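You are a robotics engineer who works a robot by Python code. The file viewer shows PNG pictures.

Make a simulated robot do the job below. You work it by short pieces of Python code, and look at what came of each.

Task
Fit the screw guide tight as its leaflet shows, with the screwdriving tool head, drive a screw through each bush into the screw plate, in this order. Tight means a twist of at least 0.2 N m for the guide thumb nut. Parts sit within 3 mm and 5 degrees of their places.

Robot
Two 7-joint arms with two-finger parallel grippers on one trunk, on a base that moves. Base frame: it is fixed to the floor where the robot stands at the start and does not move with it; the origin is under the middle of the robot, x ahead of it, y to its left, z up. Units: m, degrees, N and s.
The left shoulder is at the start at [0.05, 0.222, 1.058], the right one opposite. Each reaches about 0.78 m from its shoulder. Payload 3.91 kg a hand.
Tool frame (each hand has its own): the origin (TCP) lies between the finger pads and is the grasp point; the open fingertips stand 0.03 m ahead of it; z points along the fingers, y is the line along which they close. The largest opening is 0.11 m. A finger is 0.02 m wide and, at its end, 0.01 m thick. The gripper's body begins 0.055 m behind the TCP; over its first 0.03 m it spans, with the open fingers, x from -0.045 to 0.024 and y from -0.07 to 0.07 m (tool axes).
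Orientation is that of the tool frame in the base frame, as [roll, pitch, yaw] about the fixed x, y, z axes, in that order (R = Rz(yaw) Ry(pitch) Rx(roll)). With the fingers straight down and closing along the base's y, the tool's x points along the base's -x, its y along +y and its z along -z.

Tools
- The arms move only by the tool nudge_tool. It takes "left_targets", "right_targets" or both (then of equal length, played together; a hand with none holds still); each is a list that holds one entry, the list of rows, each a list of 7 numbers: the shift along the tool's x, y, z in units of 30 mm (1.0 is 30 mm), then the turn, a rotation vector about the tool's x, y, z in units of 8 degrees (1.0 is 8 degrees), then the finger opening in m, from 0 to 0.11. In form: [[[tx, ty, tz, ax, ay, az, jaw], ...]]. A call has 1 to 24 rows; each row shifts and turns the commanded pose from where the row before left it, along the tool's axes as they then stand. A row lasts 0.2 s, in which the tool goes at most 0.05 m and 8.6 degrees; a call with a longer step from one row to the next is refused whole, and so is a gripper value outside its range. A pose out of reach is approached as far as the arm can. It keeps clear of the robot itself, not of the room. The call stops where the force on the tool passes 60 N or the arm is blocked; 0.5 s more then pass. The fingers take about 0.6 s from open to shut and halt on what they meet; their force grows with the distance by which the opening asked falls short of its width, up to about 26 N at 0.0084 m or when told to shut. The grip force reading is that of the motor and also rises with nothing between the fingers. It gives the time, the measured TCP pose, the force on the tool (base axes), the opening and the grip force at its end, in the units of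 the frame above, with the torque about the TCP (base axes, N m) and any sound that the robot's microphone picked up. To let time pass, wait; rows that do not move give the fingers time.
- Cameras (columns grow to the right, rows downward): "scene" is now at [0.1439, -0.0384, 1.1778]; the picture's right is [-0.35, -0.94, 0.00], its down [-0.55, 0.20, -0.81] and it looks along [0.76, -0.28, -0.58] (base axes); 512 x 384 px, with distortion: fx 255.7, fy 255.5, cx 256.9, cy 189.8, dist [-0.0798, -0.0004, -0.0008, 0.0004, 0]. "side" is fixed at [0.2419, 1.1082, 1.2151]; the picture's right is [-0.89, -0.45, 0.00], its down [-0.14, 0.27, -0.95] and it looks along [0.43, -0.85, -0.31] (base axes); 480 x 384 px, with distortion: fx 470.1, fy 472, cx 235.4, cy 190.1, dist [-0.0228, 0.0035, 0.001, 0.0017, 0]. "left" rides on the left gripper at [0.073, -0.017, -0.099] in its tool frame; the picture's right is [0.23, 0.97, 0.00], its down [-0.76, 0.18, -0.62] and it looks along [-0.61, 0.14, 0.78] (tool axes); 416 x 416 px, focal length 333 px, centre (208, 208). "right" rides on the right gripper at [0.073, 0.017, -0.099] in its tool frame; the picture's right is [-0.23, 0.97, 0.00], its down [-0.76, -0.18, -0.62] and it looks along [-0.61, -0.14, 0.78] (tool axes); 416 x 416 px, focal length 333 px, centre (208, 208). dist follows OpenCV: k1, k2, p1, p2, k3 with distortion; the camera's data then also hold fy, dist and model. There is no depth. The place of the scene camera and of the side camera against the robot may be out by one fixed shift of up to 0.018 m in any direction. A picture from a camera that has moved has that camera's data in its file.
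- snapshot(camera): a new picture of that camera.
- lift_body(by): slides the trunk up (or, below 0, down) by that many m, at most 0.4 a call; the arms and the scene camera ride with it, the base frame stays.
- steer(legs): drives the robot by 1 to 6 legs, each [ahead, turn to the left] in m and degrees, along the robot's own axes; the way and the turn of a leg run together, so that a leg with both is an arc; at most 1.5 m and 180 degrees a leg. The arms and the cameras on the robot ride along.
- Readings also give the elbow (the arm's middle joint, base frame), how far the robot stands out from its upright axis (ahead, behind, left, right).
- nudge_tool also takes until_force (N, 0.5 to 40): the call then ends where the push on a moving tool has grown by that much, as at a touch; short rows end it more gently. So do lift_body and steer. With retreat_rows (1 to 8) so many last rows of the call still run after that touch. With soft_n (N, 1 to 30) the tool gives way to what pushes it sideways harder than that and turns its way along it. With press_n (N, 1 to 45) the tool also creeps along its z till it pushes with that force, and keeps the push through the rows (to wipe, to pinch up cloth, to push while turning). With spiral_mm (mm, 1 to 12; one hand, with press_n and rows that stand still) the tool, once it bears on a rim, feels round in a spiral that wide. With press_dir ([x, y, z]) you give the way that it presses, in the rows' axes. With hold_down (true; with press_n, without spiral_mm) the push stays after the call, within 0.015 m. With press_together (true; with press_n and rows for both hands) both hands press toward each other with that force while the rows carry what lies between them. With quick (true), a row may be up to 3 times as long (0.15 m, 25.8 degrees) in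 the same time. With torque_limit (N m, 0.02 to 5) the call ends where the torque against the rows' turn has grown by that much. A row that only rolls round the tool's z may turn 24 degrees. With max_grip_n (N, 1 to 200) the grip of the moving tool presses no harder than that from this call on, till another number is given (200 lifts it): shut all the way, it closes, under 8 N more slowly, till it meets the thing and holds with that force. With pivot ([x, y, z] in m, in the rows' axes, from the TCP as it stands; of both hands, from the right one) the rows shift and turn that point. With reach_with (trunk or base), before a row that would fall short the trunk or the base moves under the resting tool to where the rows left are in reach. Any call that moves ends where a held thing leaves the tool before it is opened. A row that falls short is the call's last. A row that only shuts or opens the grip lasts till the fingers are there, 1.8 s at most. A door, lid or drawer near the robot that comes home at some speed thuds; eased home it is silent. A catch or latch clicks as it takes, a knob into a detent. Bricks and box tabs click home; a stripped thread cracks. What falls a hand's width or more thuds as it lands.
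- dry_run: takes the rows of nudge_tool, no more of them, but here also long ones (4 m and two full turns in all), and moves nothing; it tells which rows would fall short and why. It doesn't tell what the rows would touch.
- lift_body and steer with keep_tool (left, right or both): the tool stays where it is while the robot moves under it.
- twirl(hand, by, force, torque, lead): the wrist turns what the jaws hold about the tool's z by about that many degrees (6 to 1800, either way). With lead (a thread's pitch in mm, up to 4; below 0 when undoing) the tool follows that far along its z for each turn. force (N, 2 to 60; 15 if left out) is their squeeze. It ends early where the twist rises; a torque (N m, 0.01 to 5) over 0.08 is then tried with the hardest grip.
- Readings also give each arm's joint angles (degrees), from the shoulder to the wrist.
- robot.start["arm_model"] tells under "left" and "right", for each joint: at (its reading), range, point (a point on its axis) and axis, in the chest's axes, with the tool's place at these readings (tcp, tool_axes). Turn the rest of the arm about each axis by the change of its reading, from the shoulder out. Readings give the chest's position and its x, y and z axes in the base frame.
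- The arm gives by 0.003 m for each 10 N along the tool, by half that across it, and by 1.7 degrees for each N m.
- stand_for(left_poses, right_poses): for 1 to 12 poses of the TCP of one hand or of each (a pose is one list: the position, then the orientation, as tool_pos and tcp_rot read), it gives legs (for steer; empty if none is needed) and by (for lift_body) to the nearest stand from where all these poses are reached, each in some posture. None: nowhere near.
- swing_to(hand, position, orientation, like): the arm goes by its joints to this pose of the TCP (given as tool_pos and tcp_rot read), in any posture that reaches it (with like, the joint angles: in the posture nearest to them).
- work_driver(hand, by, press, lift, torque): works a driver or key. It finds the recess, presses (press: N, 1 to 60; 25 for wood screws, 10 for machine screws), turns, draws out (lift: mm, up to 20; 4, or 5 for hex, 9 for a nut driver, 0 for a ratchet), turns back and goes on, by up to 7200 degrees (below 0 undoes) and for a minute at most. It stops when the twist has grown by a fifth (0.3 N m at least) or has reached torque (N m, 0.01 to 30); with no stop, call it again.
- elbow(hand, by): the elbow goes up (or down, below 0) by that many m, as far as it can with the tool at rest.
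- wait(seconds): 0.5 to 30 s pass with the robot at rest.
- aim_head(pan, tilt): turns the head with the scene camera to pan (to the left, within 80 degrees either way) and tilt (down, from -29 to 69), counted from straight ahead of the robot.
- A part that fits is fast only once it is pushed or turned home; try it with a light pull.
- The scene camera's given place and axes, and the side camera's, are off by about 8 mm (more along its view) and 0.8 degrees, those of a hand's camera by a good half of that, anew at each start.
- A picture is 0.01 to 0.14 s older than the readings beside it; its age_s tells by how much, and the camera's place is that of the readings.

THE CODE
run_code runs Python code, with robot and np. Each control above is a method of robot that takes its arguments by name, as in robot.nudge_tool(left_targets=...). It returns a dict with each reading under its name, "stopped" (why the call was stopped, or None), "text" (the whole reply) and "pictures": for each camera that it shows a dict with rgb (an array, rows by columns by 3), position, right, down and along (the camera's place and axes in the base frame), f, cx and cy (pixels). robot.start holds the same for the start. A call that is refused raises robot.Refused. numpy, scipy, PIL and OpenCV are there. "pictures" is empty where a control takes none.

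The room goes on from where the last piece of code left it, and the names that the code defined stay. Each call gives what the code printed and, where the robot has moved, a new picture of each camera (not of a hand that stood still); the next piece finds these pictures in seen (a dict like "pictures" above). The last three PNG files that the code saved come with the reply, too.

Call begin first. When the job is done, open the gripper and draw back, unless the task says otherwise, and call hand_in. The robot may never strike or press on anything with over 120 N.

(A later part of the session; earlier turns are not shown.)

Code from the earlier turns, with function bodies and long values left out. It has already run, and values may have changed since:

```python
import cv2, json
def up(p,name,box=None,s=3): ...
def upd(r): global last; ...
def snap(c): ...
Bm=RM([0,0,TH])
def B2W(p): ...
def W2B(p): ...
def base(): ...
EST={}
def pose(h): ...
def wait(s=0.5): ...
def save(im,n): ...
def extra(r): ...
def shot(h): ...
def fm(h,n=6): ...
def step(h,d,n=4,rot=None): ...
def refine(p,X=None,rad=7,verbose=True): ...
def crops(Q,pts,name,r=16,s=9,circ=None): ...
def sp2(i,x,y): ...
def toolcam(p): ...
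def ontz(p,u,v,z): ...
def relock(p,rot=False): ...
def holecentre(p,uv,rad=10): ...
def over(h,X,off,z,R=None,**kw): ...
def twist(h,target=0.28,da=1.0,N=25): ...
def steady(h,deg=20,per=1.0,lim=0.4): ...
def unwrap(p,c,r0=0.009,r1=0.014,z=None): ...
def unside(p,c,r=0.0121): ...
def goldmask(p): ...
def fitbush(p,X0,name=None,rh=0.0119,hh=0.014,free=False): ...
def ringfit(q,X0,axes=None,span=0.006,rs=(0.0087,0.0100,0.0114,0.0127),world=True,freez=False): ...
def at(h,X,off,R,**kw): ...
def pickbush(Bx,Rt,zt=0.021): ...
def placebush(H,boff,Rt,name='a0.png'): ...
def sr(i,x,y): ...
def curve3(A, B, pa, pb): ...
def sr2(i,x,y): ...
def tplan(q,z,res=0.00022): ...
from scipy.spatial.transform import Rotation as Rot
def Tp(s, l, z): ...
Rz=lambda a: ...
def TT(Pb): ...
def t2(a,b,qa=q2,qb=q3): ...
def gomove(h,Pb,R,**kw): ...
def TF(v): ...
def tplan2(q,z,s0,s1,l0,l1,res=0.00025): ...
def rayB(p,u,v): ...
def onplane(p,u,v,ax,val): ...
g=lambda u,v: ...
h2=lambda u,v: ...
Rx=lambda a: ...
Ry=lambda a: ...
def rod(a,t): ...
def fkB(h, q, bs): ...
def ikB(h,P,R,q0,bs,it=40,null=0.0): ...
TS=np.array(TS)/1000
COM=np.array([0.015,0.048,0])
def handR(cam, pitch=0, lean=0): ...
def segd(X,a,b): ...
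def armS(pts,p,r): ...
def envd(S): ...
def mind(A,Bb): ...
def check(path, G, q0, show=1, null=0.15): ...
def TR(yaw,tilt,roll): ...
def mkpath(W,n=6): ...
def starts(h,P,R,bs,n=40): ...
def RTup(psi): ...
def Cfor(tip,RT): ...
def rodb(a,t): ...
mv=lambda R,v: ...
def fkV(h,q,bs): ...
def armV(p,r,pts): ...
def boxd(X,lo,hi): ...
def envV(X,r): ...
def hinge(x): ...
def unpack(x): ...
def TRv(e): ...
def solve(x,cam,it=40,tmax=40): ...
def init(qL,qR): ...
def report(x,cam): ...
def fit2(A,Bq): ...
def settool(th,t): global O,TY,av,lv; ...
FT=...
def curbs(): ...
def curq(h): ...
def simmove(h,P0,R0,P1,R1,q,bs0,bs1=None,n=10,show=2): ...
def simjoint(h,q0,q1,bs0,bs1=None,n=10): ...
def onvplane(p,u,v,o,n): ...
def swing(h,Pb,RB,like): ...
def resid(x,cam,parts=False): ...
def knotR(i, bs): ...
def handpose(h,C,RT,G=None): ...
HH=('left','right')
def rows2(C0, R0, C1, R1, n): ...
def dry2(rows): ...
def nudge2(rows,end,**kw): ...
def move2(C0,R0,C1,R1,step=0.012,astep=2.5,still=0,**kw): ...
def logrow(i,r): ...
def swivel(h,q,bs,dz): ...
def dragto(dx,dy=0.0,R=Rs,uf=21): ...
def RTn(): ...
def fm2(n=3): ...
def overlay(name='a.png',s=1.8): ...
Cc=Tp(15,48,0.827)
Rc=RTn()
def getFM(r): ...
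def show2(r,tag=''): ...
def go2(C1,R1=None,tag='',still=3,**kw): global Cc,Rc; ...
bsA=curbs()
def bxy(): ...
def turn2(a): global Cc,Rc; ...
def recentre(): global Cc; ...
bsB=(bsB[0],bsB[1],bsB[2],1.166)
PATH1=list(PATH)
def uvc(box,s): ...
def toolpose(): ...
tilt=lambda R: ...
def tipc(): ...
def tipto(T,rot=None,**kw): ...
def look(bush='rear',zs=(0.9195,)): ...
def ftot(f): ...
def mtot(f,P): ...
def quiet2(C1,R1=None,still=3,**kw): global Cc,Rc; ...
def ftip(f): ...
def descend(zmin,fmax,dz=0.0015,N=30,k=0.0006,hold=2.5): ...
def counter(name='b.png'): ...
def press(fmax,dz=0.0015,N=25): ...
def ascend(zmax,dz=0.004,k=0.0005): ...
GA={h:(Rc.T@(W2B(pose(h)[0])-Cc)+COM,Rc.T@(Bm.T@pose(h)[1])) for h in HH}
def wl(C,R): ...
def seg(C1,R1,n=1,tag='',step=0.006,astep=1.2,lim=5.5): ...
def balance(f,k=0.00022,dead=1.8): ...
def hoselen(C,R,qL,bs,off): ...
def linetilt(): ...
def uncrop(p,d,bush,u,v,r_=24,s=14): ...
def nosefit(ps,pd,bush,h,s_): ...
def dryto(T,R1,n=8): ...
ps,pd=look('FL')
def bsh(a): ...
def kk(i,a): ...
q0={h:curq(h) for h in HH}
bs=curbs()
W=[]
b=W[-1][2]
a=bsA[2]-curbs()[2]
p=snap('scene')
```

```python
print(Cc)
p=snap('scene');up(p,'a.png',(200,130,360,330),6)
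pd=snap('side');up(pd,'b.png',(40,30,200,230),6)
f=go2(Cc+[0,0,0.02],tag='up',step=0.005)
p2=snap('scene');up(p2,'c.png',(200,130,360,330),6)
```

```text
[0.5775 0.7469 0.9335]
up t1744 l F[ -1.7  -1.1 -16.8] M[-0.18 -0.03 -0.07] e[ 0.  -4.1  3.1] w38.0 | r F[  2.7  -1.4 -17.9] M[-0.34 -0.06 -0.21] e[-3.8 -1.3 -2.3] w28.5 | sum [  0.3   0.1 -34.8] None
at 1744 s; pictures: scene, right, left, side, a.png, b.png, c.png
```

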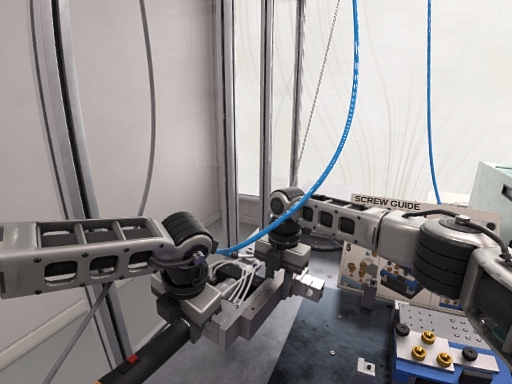

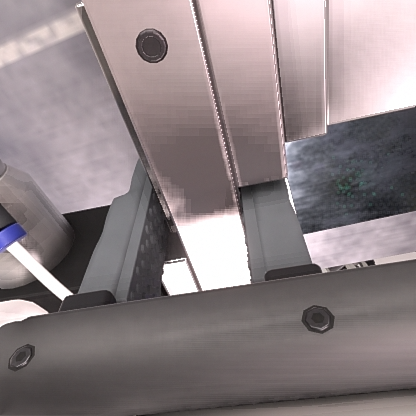

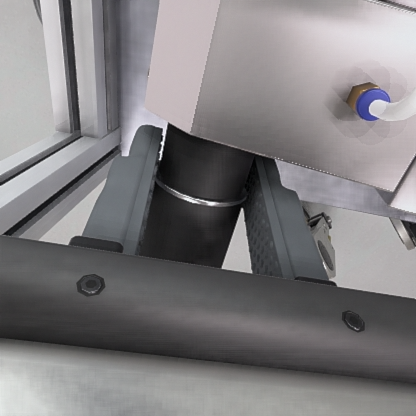

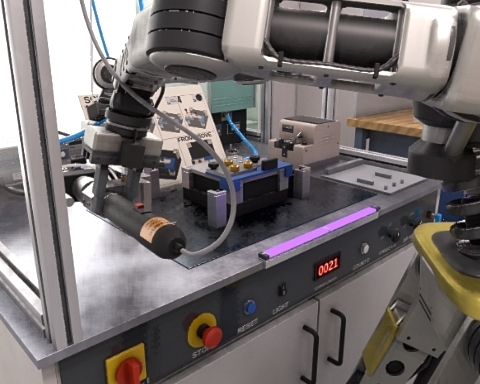

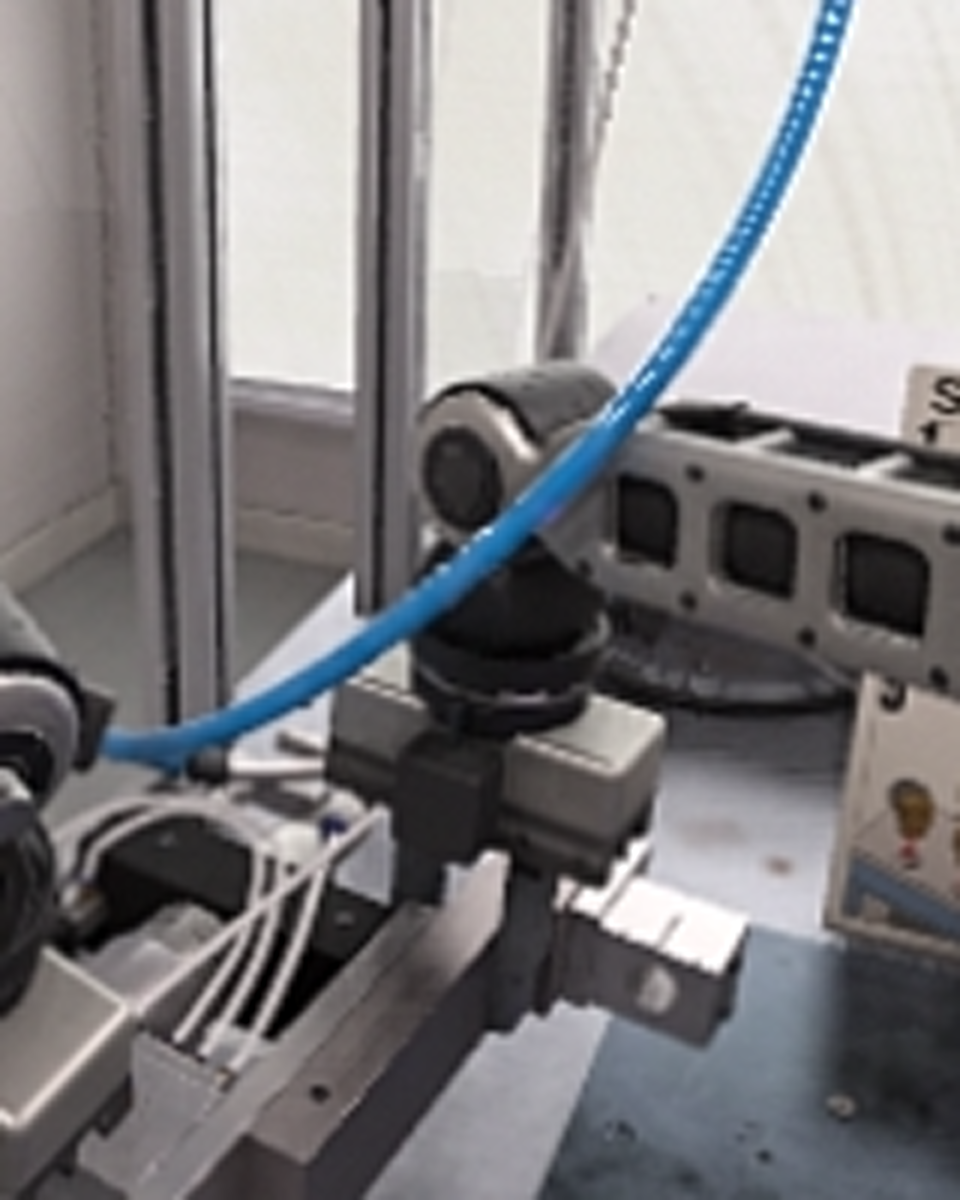

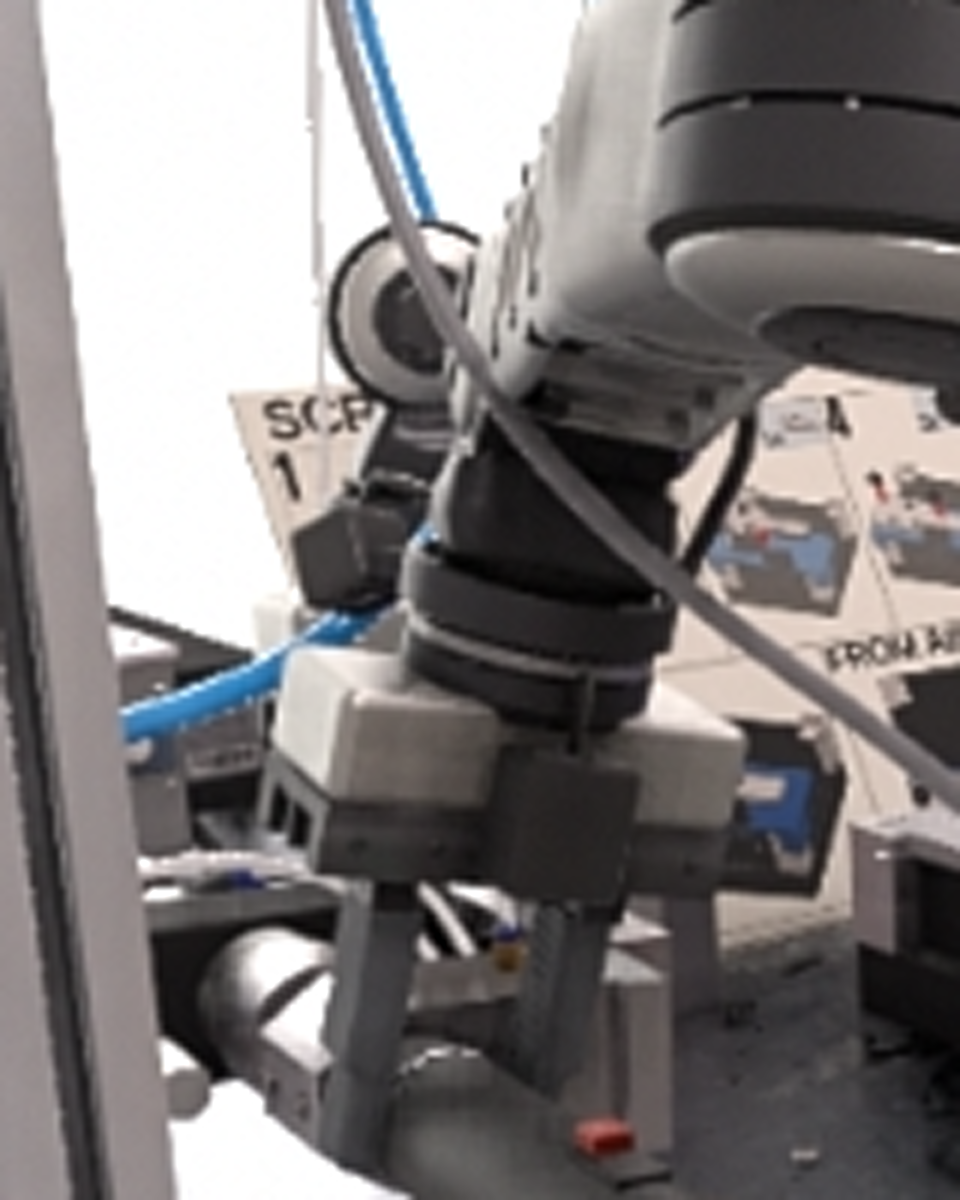

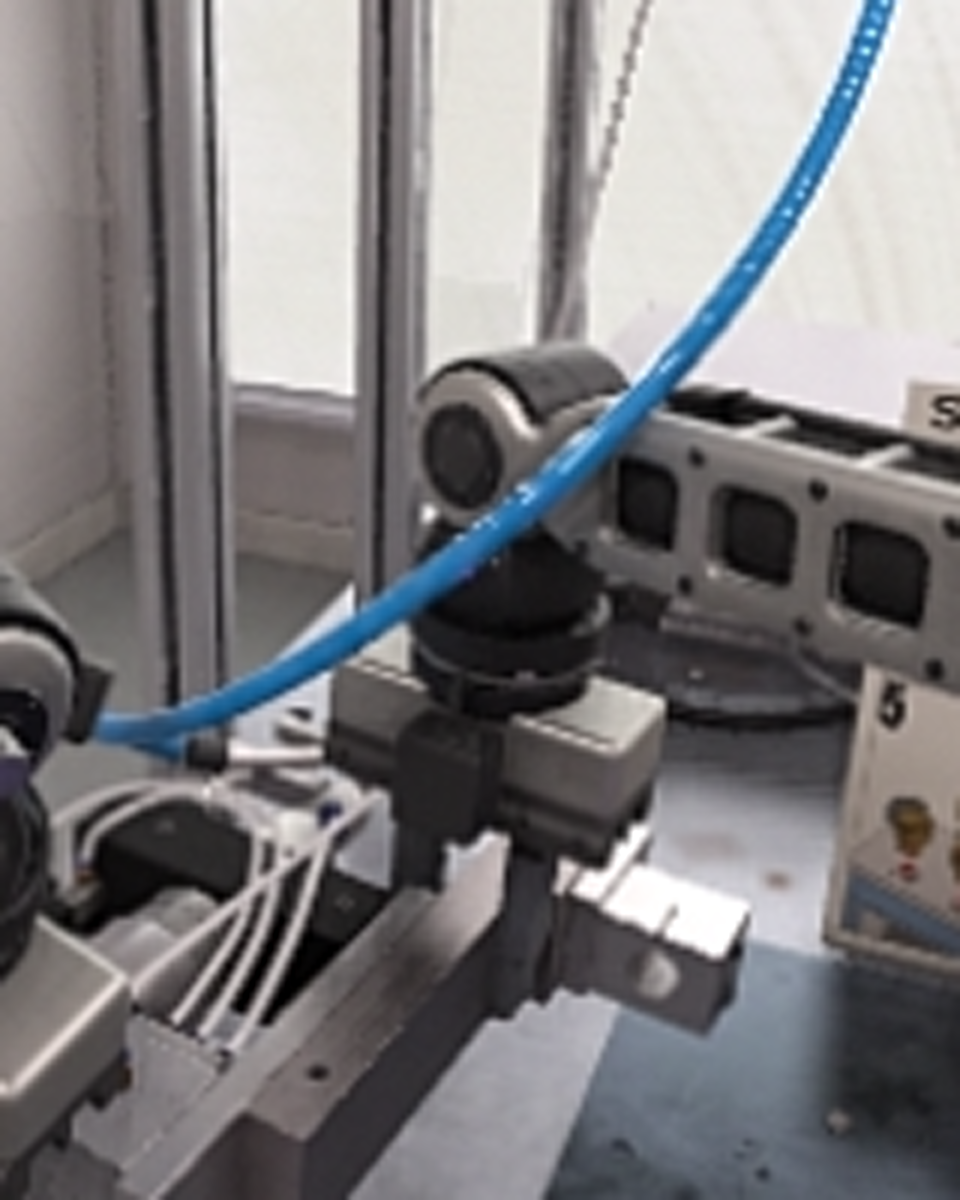

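```python
print(FT, COM); print({h:(GA[h][0].round(3),GA[h][1].round(2)) for h in HH})
def ypr(R): return Rot.from_matrix(R).as_euler('ZYX',degrees=True).round(1)
print([ypr(R) for C,R in PATH1],ypr(Rc))
pl=shot('left');o=Cc-Rc@COM
d=np.array(pl['along'])+np.array(pl['right'])*(362-208)/333+np.array(pl['down'])*(101-208)/333
c=Rc.T@(W2B(np.array(pl['position']))-o);d=Rc.T@W2B(d)
for u in (0.0,0.01,0.02,0.03,0.04): print(u,(c+d*(u-c[2])/d[2]).round(3))
print(TS.round(3))
```

```text
{'chF': (-18.4, 92.8, 0.851), 'chR': (-64.3, 92.2, 0.851), 'plR': (-69.3, 11.4, 0.852), 'spEndR': (-25.7, -11, 0.851), 'sh1': (-0.8, -0.5, 0.852)} [0.015 0.048 0.   ]
{'left': (array([-0.087,  0.085,  0.013]), array([[ 0.99, -0.  ,  0.12],
       [-0.02, -0.98,  0.17],
       [ 0.12, -0.18, -0.98]])), 'right': (array([0.114, 0.004, 0.01 ]), array([[ 1.  ,  0.  ,  0.01],
       [ 0.  , -1.  ,  0.  ],
       [ 0.01, -0.  , -1.  ]]))}
[array([-3.,  0.,  0.]), array([-3.,  0.,  0.]), array([-10.1,   2.5,   8.6]), array([-15.3,   5.4,  17.8])] [-6.6  1.1  4.3]
0.0 [-0.045  0.041 -0.   ]
0.01 [-0.044  0.044  0.01 ]
0.02 [-0.043  0.048  0.02 ]
0.03 [-0.042  0.051  0.03 ]
0.04 [-0.041  0.055  0.04 ]
[[-0.305  0.086  0.     0.023]
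 [-0.285  0.086  0.     0.023]
 [-0.265  0.086  0.     0.023]
 [-0.245  0.086  0.     0.023]
 [-0.225  0.086  0.     0.023]
 [-0.205  0.086  0.     0.023]
 [-0.185  0.086  0.     0.023]
 [-0.165  0.086  0.     0.023]
 [-0.145  0.086  0.     0.023]
 [-0.125  0.086  0.     0.023]
 [-0.105  0.086  0.     0.023]
 [-0.026  0.     0.     0.027]
 [-0.001  0.     0.     0.027]
 [ 0.024  0.     0.     0.027]
 [ 0.049  0.     0.     0.027]
 [ 0.074  0.     0.     0.027]
 [ 0.099  0.     0.     0.027]
 [ 0.124  0.     0.     0.027]
 [ 0.149  0.     0.     0.027]
 [ 0.174  0.     0.     0.027]
 [-0.045  0.03   0.     0.03 ]
 [-0.045  0.06   0.     0.03 ]
 [-0.045  0.095  0.     0.03 ]
 [ 0.075  0.04   0.     0.03 ]
 [ 0.075  0.08   0.     0.03 ]
 [ 0.075  0.125  0.     0.03 ]
 [-0.01   0.138  0.     0.018]
 [ 0.03   0.138  0.     0.018]
 [ 0.12   0.135  0.02   0.022]
 [ 0.16   0.13   0.     0.015]
 [ 0.2    0.13   0.     0.015]
 [ 0.155 -0.035  0.     0.028]
 [ 0.155 -0.068  0.     0.026]
 [ 0.12   0.086  0.     0.02 ]
 [ 0.215  0.086  0.     0.018]
 [ 0.25   0.086  0.     0.006]
 [ 0.28   0.086  0.     0.006]
 [ 0.3    0.086  0.     0.006]
 [ 0.318  0.086  0.     0.006]]
at 1744 s; pictures: none, as the robot has not moved
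```

```python
AW=np.array([0.847,0.597,1.83]);WR=np.array([-0.042,0.052,0.033]);HK=np.array([0.140,0.039,0.063])
def wtube(C,R,hk=HK):
    o=C-R@COM;h=o+R@hk;r=o+R@WR;d=R.T@(AW-h)
    return round(np.linalg.norm(h-r)+np.linalg.norm(AW-h),4),round(np.linalg.norm(AW-r),4),(d/np.linalg.norm(d)).round(2)
print('taut at',wtube(Cc-[0,0,0.02],Rc),'now',wtube(Cc,Rc),'staging',wtube(PATH1[0][0]-[0,0,0.015],PATH1[0][1]))
q0={h:curq(h) for h in HH};bs=curbs()
W=[(Cc,Rc,bs),(np.array([0.578,0.738,0.95]),TR(-12,2,18),bs),(np.array([0.578,0.735,0.95]),TR(-14,2,32),bs),(np.array([0.578,0.735,0.90]),TR(-14,1,32),bs),(np.array([0.578,0.745,0.875]),TR(-8,0,15),bs),(*PATH1[0],bs)]
res=check(mkpath(W,2),GA,q0,show=1,null=0.0)
for w in W: print(wtube(w[0],w[1]),wtube(w[0],w[1],HK+[0,0.035,0]))
```

```text
taut at (np.float64(1.0431), np.float64(0.9349), array([ 0.17, -0.05,  0.99])) now (np.float64(1.0236), np.float64(0.9165), array([ 0.17, -0.05,  0.98])) staging (np.float64(1.1465), np.float64(1.0365), array([ 0.16, -0.14,  0.98]))
0 L [  98    1 -108   69  -92   75   19] 0.000 R [  86   29  -89   55   89  -83 -105] 0.000 | tool-arm 0.13 0.13 env 0.04 0.13 arms 0.08 body 0.20 {'left': np.float64(0.04), 'fix': np.float64(0.13), 'tab': np.float64(0.11), 'leaf': np.float64(0.19)}
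1 L [ 100   -1 -111   72  -96   75   21] 0.000 R [ 84  36 -88  65  88 -76 -99] 0.000 | tool-arm 0.13 0.13 env 0.05 0.15 arms 0.08 body 0.21 {'left': np.float64(0.04), 'fix': np.float64(0.12), 'tab': np.float64(0.1), 'leaf': np.float64(0.17)}
2 L [ 101   -3 -114   74 -101   76   23] 0.000 R [ 81  43 -86  74  87 -68 -94] 0.000 | tool-arm 0.13 0.13 env 0.06 0.12 arms 0.08 body 0.22 {'left': np.float64(0.05), 'fix': np.float64(0.11), 'tab': np.float64(0.08), 'leaf': np.float64(0.16)}
3 L [ 103   -6 -116   76 -105   77   28] 0.000 R [ 78  47 -85  80  84 -59 -91] 0.000 | tool-arm 0.13 0.13 env 0.08 0.11 arms 0.08 body 0.22 {'left': np.float64(0.06), 'fix': np.float64(0.11), 'tab': np.float64(0.07), 'leaf': np.float64(0.15)}
4 L [ 104   -8 -119   78 -110   78   32] 0.000 R [ 75  51 -85  85  82 -51 -89] 0.000 | tool-arm 0.13 0.13 env 0.09 0.09 arms 0.08 body 0.23 {'left': np.float64(0.06), 'fix': np.float64(0.11), 'tab': np.float64(0.06), 'leaf': np.float64(0.14)}
5 L [ 102   -9 -121   78 -112   77   34] 0.000 R [ 73  50 -86  83  80 -48 -89] 0.000 | tool-arm 0.13 0.13 env 0.09 0.08 arms 0.08 body 0.23 {'left': np.float64(0.06), 'fix': np.float64(0.11), 'tab': np.float64(0.03), 'leaf': np.float64(0.14)}
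6 L [  99  -10 -123   76 -114   75   36] 0.000 R [ 70  49 -86  81  79 -45 -89] 0.000 | tool-arm 0.13 0.13 env 0.09 0.07 arms 0.08 body 0.23 {'left': np.float64(0.06), 'fix': np.float64(0.11), 'tab': np.float64(0.01), 'leaf': np.float64(0.13)}
7 L [  96   -7 -121   73 -110   72   33] 0.000 R [ 73  43 -88  73  82 -54 -95] 0.000 | tool-arm 0.13 0.13 env 0.07 0.09 arms 0.08 body 0.22 {'left': np.float64(0.05), 'fix': np.float64(0.11), 'tab': np.float64(0.01), 'leaf': np.float64(0.15)}
8 L [  93   -4 -118   70 -105   69   30] 0.000 R [  76   35  -89   63   85  -63 -101] 0.000 | tool-arm 0.13 0.13 env 0.06 0.10 arms 0.08 body 0.21 {'left': np.float64(0.04), 'fix': np.float64(0.12), 'tab': np.float64(0.02), 'leaf': np.float64(0.17)}
9 L [  89   -2 -116   66 -101   66   26] 0.000 R [  76   27  -91   51   87  -69 -108] 0.000 | tool-arm 0.13 0.13 env 0.04 0.09 arms 0.08 body 0.20 {'left': np.float64(0.04), 'fix': np.float64(0.13), 'tab': np.float64(0.02), 'leaf': np.float64(0.18)}
10 L [  85   -1 -113   62  -96   64   21] 0.000 R [  76   15  -93   31   88  -75 -117] 0.000 | tool-arm 0.13 0.13 env 0.03 0.09 arms 0.08 body 0.19 {'left': np.float64(0.03), 'fix': np.float64(0.14), 'tab': np.float64(0.01), 'leaf': np.float64(0.19)}
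(np.float64(1.0236), np.float64(0.9165), array([ 0.17, -0.05,  0.98])) (np.float64(1.0269), np.float64(0.9165), array([ 0.17, -0.09,  0.98]))
(np.float64(1.0303), np.float64(0.9175), array([0.16, 0.24, 0.96])) (np.float64(1.0233), np.float64(0.9175), array([0.16, 0.2 , 0.97]))
(np.float64(1.0378), np.float64(0.9191), array([0.16, 0.49, 0.85])) (np.float64(1.0219), np.float64(0.9191), array([0.17, 0.46, 0.87]))
(np.float64(1.0848), np.float64(0.9665), array([0.17, 0.5 , 0.85])) (np.float64(1.0688), np.float64(0.9665), array([0.17, 0.47, 0.87]))
(np.float64(1.0998), np.float64(0.9897), array([0.18, 0.16, 0.97])) (np.float64(1.0955), np.float64(0.9897), array([0.18, 0.13, 0.98]))
(np.float64(1.1319), np.float64(1.0225), array([ 0.16, -0.14,  0.98])) (np.float64(1.1383), np.float64(1.0225), array([ 0.16, -0.18,  0.97]))
at 1744 s; pictures: none, as the robot has not moved
```

```python
seg(np.array([0.578,0.738,0.955]),TR(-12,2,18),n=2,tag='roll18',astep=1.0)
pa=shot('right')
seg(np.array([0.578,0.735,0.958]),TR(-14,2,31),n=2,tag='roll31',astep=1.0)
p=snap('scene');up(p,'a.png',(170,130,370,360),5);cur=overlay('c.png')
```

```text
roll18 t1747 l F[ -3.6  -3.2 -16.8] M[-0.25  0.01  0.  ] e[-0.1 -4.1  3.1] w38.0 | r F[  3.8  -3.3 -17.1] M[-0.23  0.   -0.27] e[-3.9 -0.7 -2.2] w28.5 | sum [ -0.6   0.2 -34.5] None
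     relieved -3.5 N
roll18 t1750 l F[  0.3  -7.4 -15.9] M[-0.28 -0.06 -0.1 ] e[ 2.2 -3.9  4.4] w38.0 | r F[  0.8  -3.8 -16.3] M[-0.31 -0.06 -0.32] e[-4.3 -2.2 -2.4] w28.5 | sum [ -0.3  -0.6 -34. ] None
roll31 t1752 l F[ -0.   -9.3 -15.4] M[-0.37 -0.04 -0.25] e[ 3.3 -3.9  5.2] w38.0 | r F[  1.5  -4.9 -15.6] M[-0.28 -0.04 -0.31] e[-5.9 -2.5 -0.5] w28.5 | sum [  0.3  -0.1 -34.2] None
roll31 t1754 l F[  2.2 -10.6 -14.3] M[-0.35 -0.05 -0.15] e[ 1.3 -1.9  3.3] w38.0 | r F[ -0.7  -5.5 -13.1] M[-0.32 -0.13 -0.17] e[-4.9 -1.3  0.3] w28.5 | sum [  0.5   0.2 -31.8] None
     relieved 2.3 N
at 1755 s; pictures: scene, right, left, side, a.png, c.png
```

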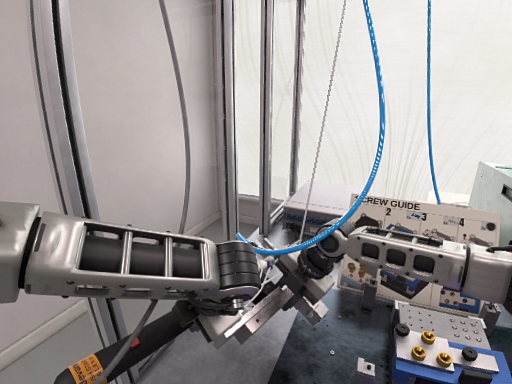

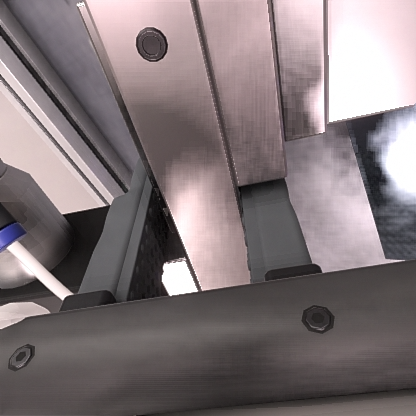

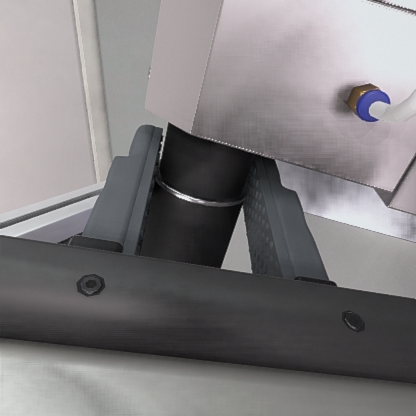

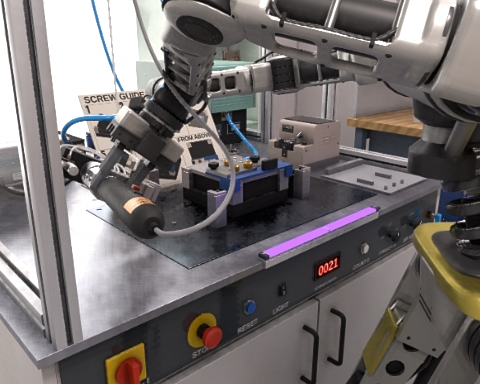

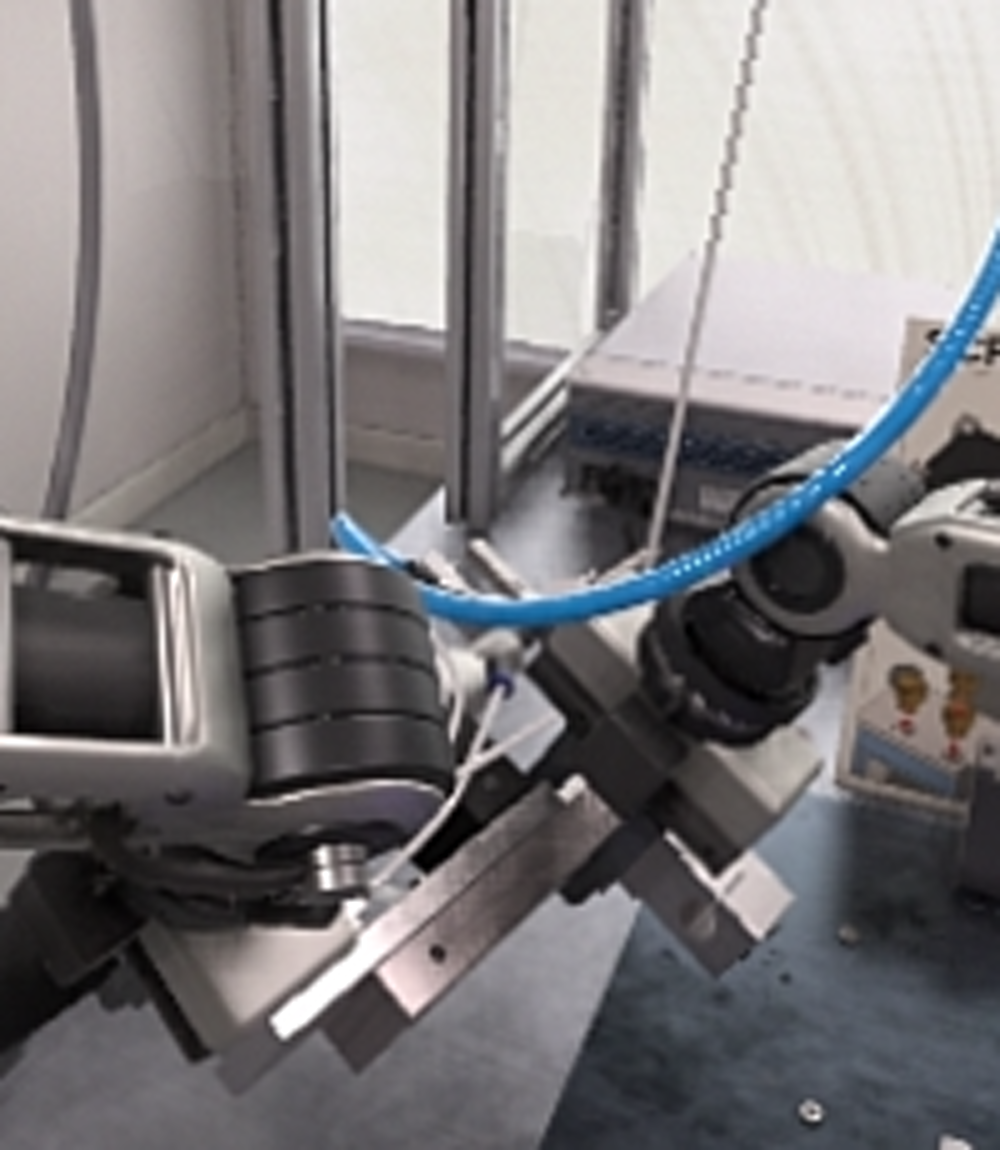

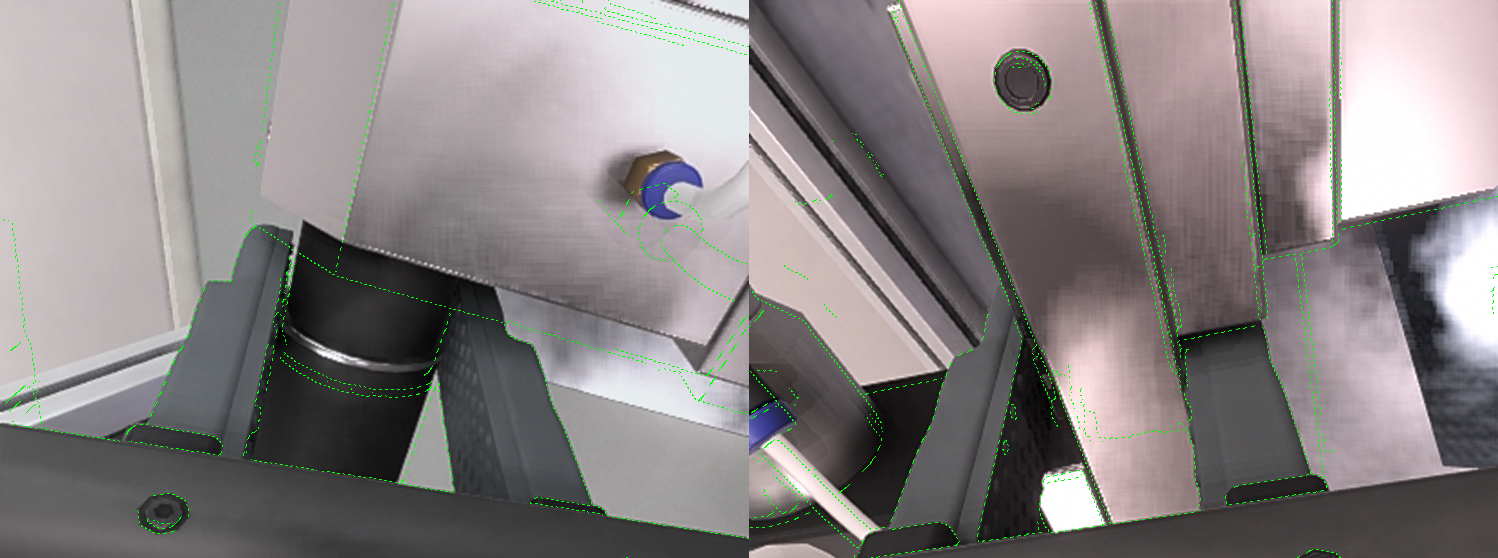

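```python
def tubeview(): 
    p=shot('right');return cv2.resize(np.ascontiguousarray(p['rgb'][150:340,0:190]),None,fx=1.8,fy=1.8,interpolation=cv2.INTER_CUBIC)
V=[tubeview()];C0=Cc.copy()
for dz in (-0.004,0.012,-0.004,0.03,0.012,-0.004):
    f=go2(C0+[0,0,dz],tag='dz %.3f'%dz,step=0.005)
    if dz<0: f=show2(wait(3),'wait')
    V.append(tubeview())
    if (f['left'][0]+f['right'][0])[2]>-22: print('high tension');break
V.append(np.zeros_like(V[0]))
V=V+[V[-1]]*(8-len(V))
save(np.vstack([np.hstack(V[:4]),np.hstack(V[4:8])]),'b.png')
p=snap('scene');up(p,'a.png',(170,130,370,360),5)
```

```text
dz -0.004 t1756 l F[ -1.2 -10.8 -13.8] M[-0.45 -0.12 -0.34] e[ 2.5 -2.3  6.5] w38.0 | r F[  2.4  -5.2 -12.5] M[-0.29 -0.17 -0.14] e[-5.2 -4.   1.4] w28.5 | sum [  0.2  -0.2 -30.8] None
wait t1758 l F[ -0.4 -10.7 -13.7] M[-0.43 -0.15 -0.27] e[ 2.4 -2.2  6.5] w38.0 | r F[  2.2  -5.  -12.7] M[-0.31 -0.19 -0.15] e[-5.3 -3.8  1.4] w28.5 | sum [  0.7  -0.1 -30.8] None
dz 0.012 t1760 l F[  1.5 -11.2 -13.4] M[-0.42  0.03 -0.3 ] e[ 0.6 -1.7  4.7] w38.0 | r F[ -0.1  -6.8 -15.8] M[-0.24 -0.07 -0.15] e[-5.8 -2.5 -0.2] w28.5 | sum [  0.1  -0.4 -34.4] None
dz -0.004 t1762 l F[ -0.1 -10.7 -14. ] M[-0.39 -0.09 -0.28] e[ 2.  -2.   4.8] w38.0 | r F[  1.7  -5.6 -13.4] M[-0.31 -0.17 -0.14] e[-4.7 -3.4  0.8] w28.5 | sum [  0.5  -0.  -31.9] None
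wait t1764 l F[  0.1 -10.8 -13.6] M[-0.44 -0.07 -0.31] e[ 1.9 -1.8  5.1] w38.0 | r F[  1.8  -5.4 -13.2] M[-0.31 -0.19 -0.18] e[-4.8 -3.2  0.9] w28.5 | sum [  0.8  -0.3 -31.3] None
dz 0.030 t1767 l F[  1.3 -11.9 -14.7] M[-0.38  0.   -0.37] e[ 1.4 -0.5  5.3] w38.0 | r F[  0.1  -5.6 -15.5] M[-0.25 -0.05 -0.26] e[-5.2 -3.6 -1.1] w28.5 | sum [  0.3   0.5 -34.9] None
dz 0.012 t1768 l F[ -0.3 -10.5 -14.2] M[-0.43 -0.06 -0.32] e[ 1.2 -1.7  5.5] w38.0 | r F[  1.7  -7.6 -16.6] M[-0.28 -0.09 -0.17] e[-4.5 -1.9 -0.8] w28.5 | sum [  0.2   0.2 -35.7] None
dz -0.004 t1770 l F[ -0.8 -10.5 -13.2] M[-0.41 -0.14 -0.29] e[ 1.2 -0.5  4.7] w38.0 | r F[  3.1  -6.6 -14.2] M[-0.32 -0.18 -0.17] e[-4.8 -2.6  1.9] w28.5 | sum [  0.9  -0.8 -32.3] None
wait t1773 l F[ -1.3 -10.2 -13.2] M[-0.41 -0.13 -0.28] e[ 1.  -0.5  4.7] w38.0 | r F[  2.8  -6.5 -14.5] M[-0.31 -0.24 -0.17] e[-4.9 -2.6  1.8] w28.5 | sum [  0.3  -0.2 -32.4] None
at 1773 s; pictures: scene, right, left, side, b.png, a.png
```

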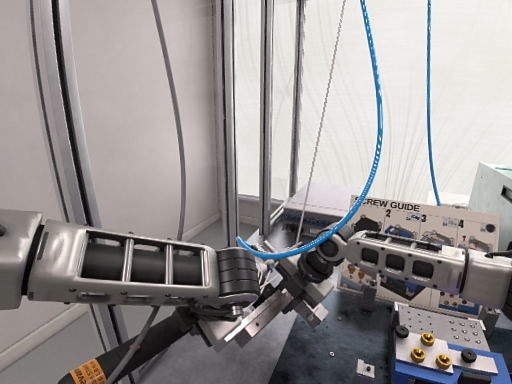

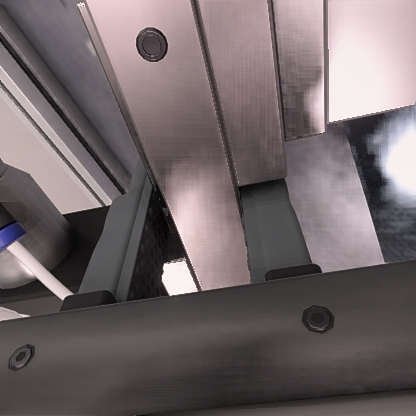

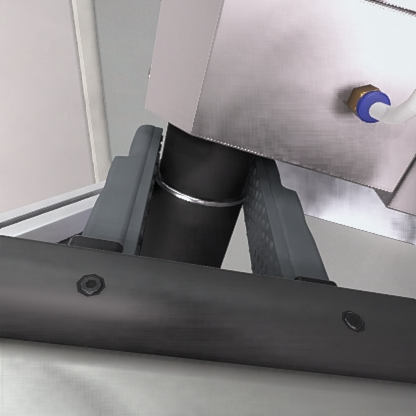

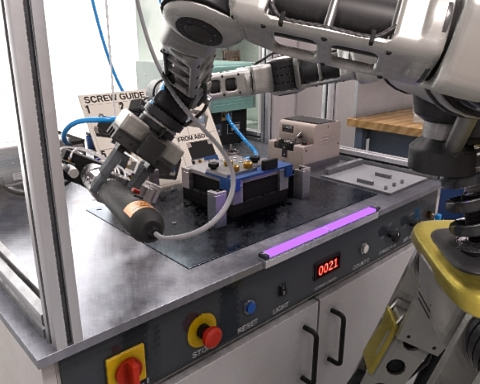

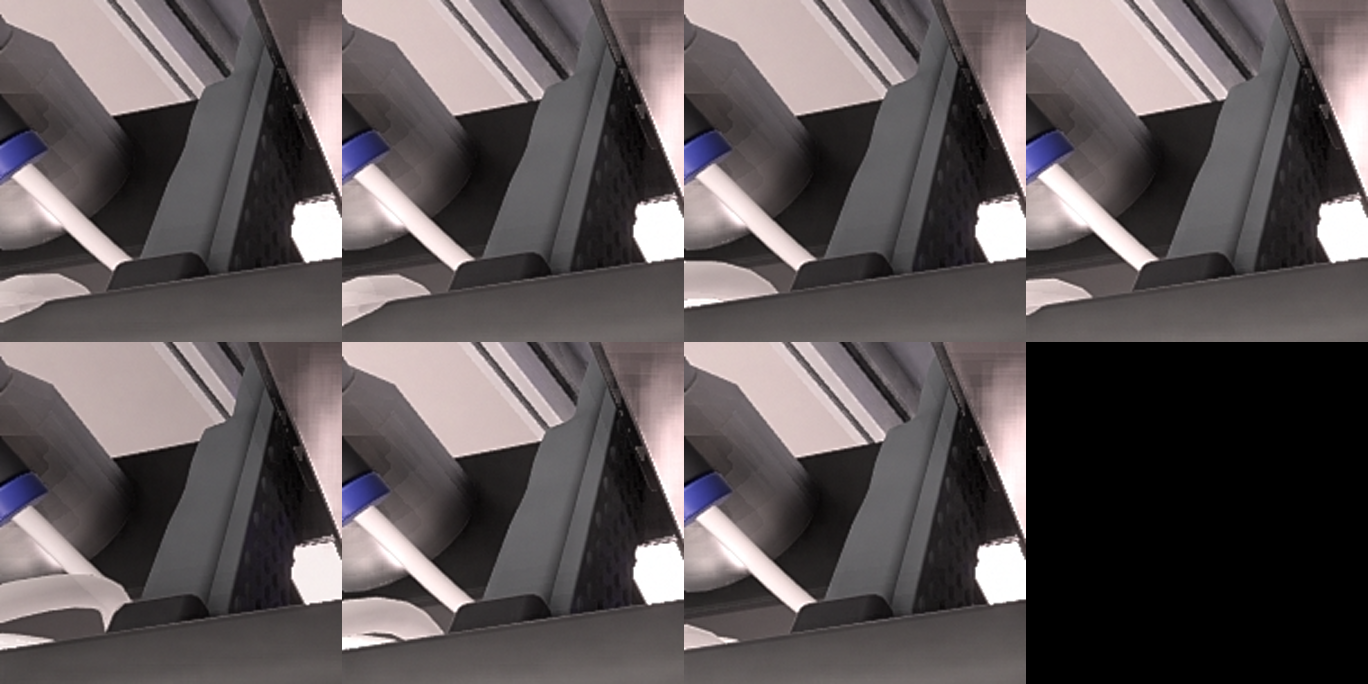

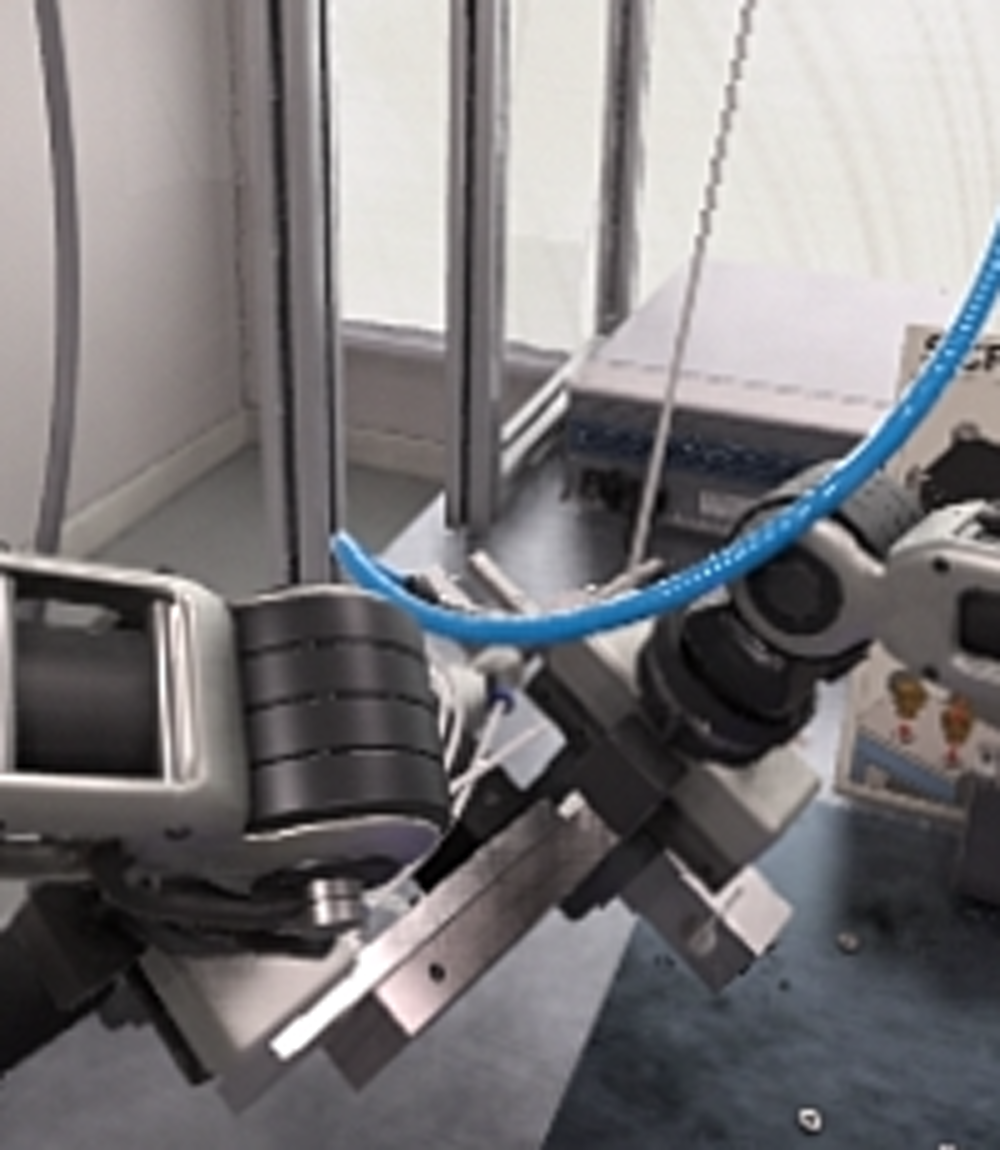

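```python
q0={h:curq(h) for h in HH};bs=curbs();print(bs,Cc,wtube(Cc,Rc))
def slipratio(C,R,l):
    o=C-R@COM;hk=np.array([0.140,l,0.063]);a=R.T@(AW-(o+R@hk));a/=np.linalg.norm(a);b=WR-hk;b/=np.linalg.norm(b);s=a+b
    return round(s[1]/np.hypot(s[0],s[2]),2)
print('now',slipratio(Cc,Rc,0.045),slipratio(Cc,Rc,0.074))
hd=np.array([np.cos(np.radians(bs[2])),np.sin(np.radians(bs[2])),0])
def backed(C,R,d): return (np.array(C)-hd*d,R,(bs[0]-hd[0]*d,bs[1]-hd[1]*d,bs[2],bs[3]))
R1=TR(-22,2,31);C1=np.array([0.585,0.725,1.0])
W=[(Cc,Rc,bs),(C1,R1,bs),backed(C1,R1,0.1),backed(C1,R1,0.2),backed(C1,R1,0.25),backed(C1,R1,0.3)]
res=check(W,GA,q0,show=1,null=0.0)
for w in W: print(w[0].round(3),wtube(w[0],w[1]),slipratio(w[0],w[1],0.045),slipratio(w[0],w[1],0.074))
```

```text
(np.float64(0.07764107007028392), np.float64(0.4509764120642467), 42.980000000000004, np.float64(1.1885999999999999)) [0.578 0.735 0.954] (np.float64(1.0332), np.float64(0.9152), array([0.16, 0.48, 0.86]))
now 0.47 0.3
0 L [ 104   -8 -118   78 -110   79   31] 0.000 R [ 72  50 -80  84  80 -54 -89] 0.000 | tool-arm 0.13 0.13 env 0.09 0.10 arms 0.08 body 0.23 {'left': np.float64(0.06), 'fix': np.float64(0.11), 'tab': np.float64(0.06), 'leaf': np.float64(0.15)}
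1 L [ 108   -5 -115   79 -108   76   21] 0.000 R [ 77  55 -80  93  76 -59 -76] 0.000 | tool-arm 0.13 0.13 env 0.08 0.12 arms 0.08 body 0.27 {'left': np.float64(0.03), 'fix': np.float64(0.09), 'tab': np.float64(0.11), 'leaf': np.float64(0.13)}
2 L [ 108   -5 -115   79 -108   76   21] 0.000 R [ 77  55 -80  93  76 -59 -76] 0.000 | tool-arm 0.13 0.13 env 0.15 0.09 arms 0.08 body 0.27 {'left': np.float64(0.12), 'fix': np.float64(0.02), 'tab': np.float64(0.11), 'leaf': np.float64(0.18)}
3 L [ 108   -5 -115   79 -108   76   21] 0.000 R [ 77  55 -80  93  76 -59 -76] 0.000 | tool-arm 0.13 0.13 env 0.23 0.11 arms 0.08 body 0.27 {'left': np.float64(0.21), 'fix': np.float64(0.03), 'tab': np.float64(0.11), 'leaf': np.float64(0.24)}
4 L [ 108   -5 -115   79 -108   76   21] 0.000 R [ 77  55 -80  93  76 -59 -76] 0.000 | tool-arm 0.13 0.13 env 0.25 0.13 arms 0.08 body 0.27 {'left': np.float64(0.24), 'fix': np.float64(0.05), 'tab': np.float64(0.11), 'leaf': np.float64(0.27)}
5 L [ 108   -5 -115   79 -108   76   21] 0.000 R [ 77  55 -80  93  76 -59 -76] 0.000 | tool-arm 0.13 0.13 env 0.27 0.15 arms 0.08 body 0.27 {'left': np.float64(0.28), 'fix': np.float64(0.08), 'tab': np.float64(0.11), 'leaf': np.float64(0.31)}
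[0.578 0.735 0.954] (np.float64(1.0332), np.float64(0.9152), array([0.16, 0.48, 0.86])) 0.47 0.3
[0.585 0.725 1.   ] (np.float64(0.9872), np.float64(0.8698), array([0.17, 0.53, 0.83])) 0.53 0.36
[0.512 0.657 1.   ] (np.float64(1.0041), np.float64(0.8914), array([0.22, 0.61, 0.76])) 0.66 0.48
[0.439 0.589 1.   ] (np.float64(1.0326), np.float64(0.9234), array([0.26, 0.69, 0.68])) 0.81 0.61
[0.402 0.555 1.   ] (np.float64(1.0508), np.float64(0.943), array([0.28, 0.72, 0.64])) 0.88 0.68
[0.366 0.52  1.   ] (np.float64(1.0715), np.float64(0.9648), array([0.3 , 0.74, 0.6 ])) 0.95 0.75
at 1773 s; pictures: none, as the robot has not moved
```

```python
def drive2(d,a=0.0):
    global Cc,Rc
    o0,h0=bxy();E={h:(W2B(pose(h)[0]),Bm.T@pose(h)[1]) for h in HH}
    r=upd(robot.steer(legs=[[float(d),float(a)]]));extra(r);o1,h1=bxy();Rb=Rz(h1-h0)
    for h in HH: EST[h]=(B2W(o1+Rb@(E[h][0]-o0)),Bm@Rb@E[h][1])
    Cc=o1+Rb@(Cc-o0);Rc=Rb@Rc;base()
    if r['stopped']: raise Exception(r['stopped'])
    return show2(wait(0.5),'drive')
seg(np.array([0.580,0.730,1.035]),TR(-15,2,31),n=2,tag='raise',astep=1.0)
f=drive2(-0.06);recentre()
f=drive2(-0.07);recentre()
print(Cc,ypr(Rc),wtube(Cc,Rc))
p=snap('scene');up(p,'a.png',(120,100,400,360),4);cur=overlay('c.png')
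```

```text
raise t1775 l F[  1.2 -11.6 -14. ] M[-0.41  0.02 -0.13] e[ 1.1 -0.9  4.4] w38.0 | r F[ -0.2  -6.  -15.9] M[-0.25 -0.14 -0.39] e[-3.2 -2.  -1.5] w28.5 | sum [ -0.1   0.3 -34.7] None
raise t1777 l F[  2.5 -10.7 -13.4] M[-0.48 -0.06 -0.12] e[ 2.2 -0.8  4. ] w38.0 | r F[ -1.5  -6.9 -16.4] M[-0.25 -0.24 -0.18] e[-3.7 -0.  -2. ] w28.5 | sum [ -0.1   0.3 -34.6] None
     relieved 2.5 N
base B [0.0353 0.4104] heading 42.980000000000004 chest 1.189 stands [0.609, 0.293, 0.293, 0.51]
drive t1780 l F[  1.2 -10.2 -15. ] M[-0.35 -0.09 -0.03] e[ 0.6 -1.2  4.7] w38.0 | r F[ -0.6  -7.9 -15.1] M[-0.32  0.09 -0.19] e[-5.2 -3.5 -1.7] w28.5 | sum [ -0.6   0.2 -35.1] None
recentred [-3.  -2.1  0.2]
base B [-0.019   0.3636] heading 42.879999999999995 chest 1.1879 stands [0.608, 0.293, 0.293, 0.51]
drive t1782 l F[ -0.4  -9.5 -15.4] M[-0.41 -0.11 -0.07] e[3.7 1.4 2.3] w38.0 | r F[  1.7  -8.8 -15.1] M[-0.17  0.13 -0.17] e[-0.4 -0.1 -2.9] w28.5 | sum [  0.1  -0.  -35.6] None
recentred [1.8 0.3 0. ]
[0.4838 0.6409 1.0352] [-15.1   2.   31. ] (np.float64(0.9763), np.float64(0.8721), array([0.26, 0.59, 0.76]))
at 1783 s; pictures: scene, right, left, side, a.png, c.png
```

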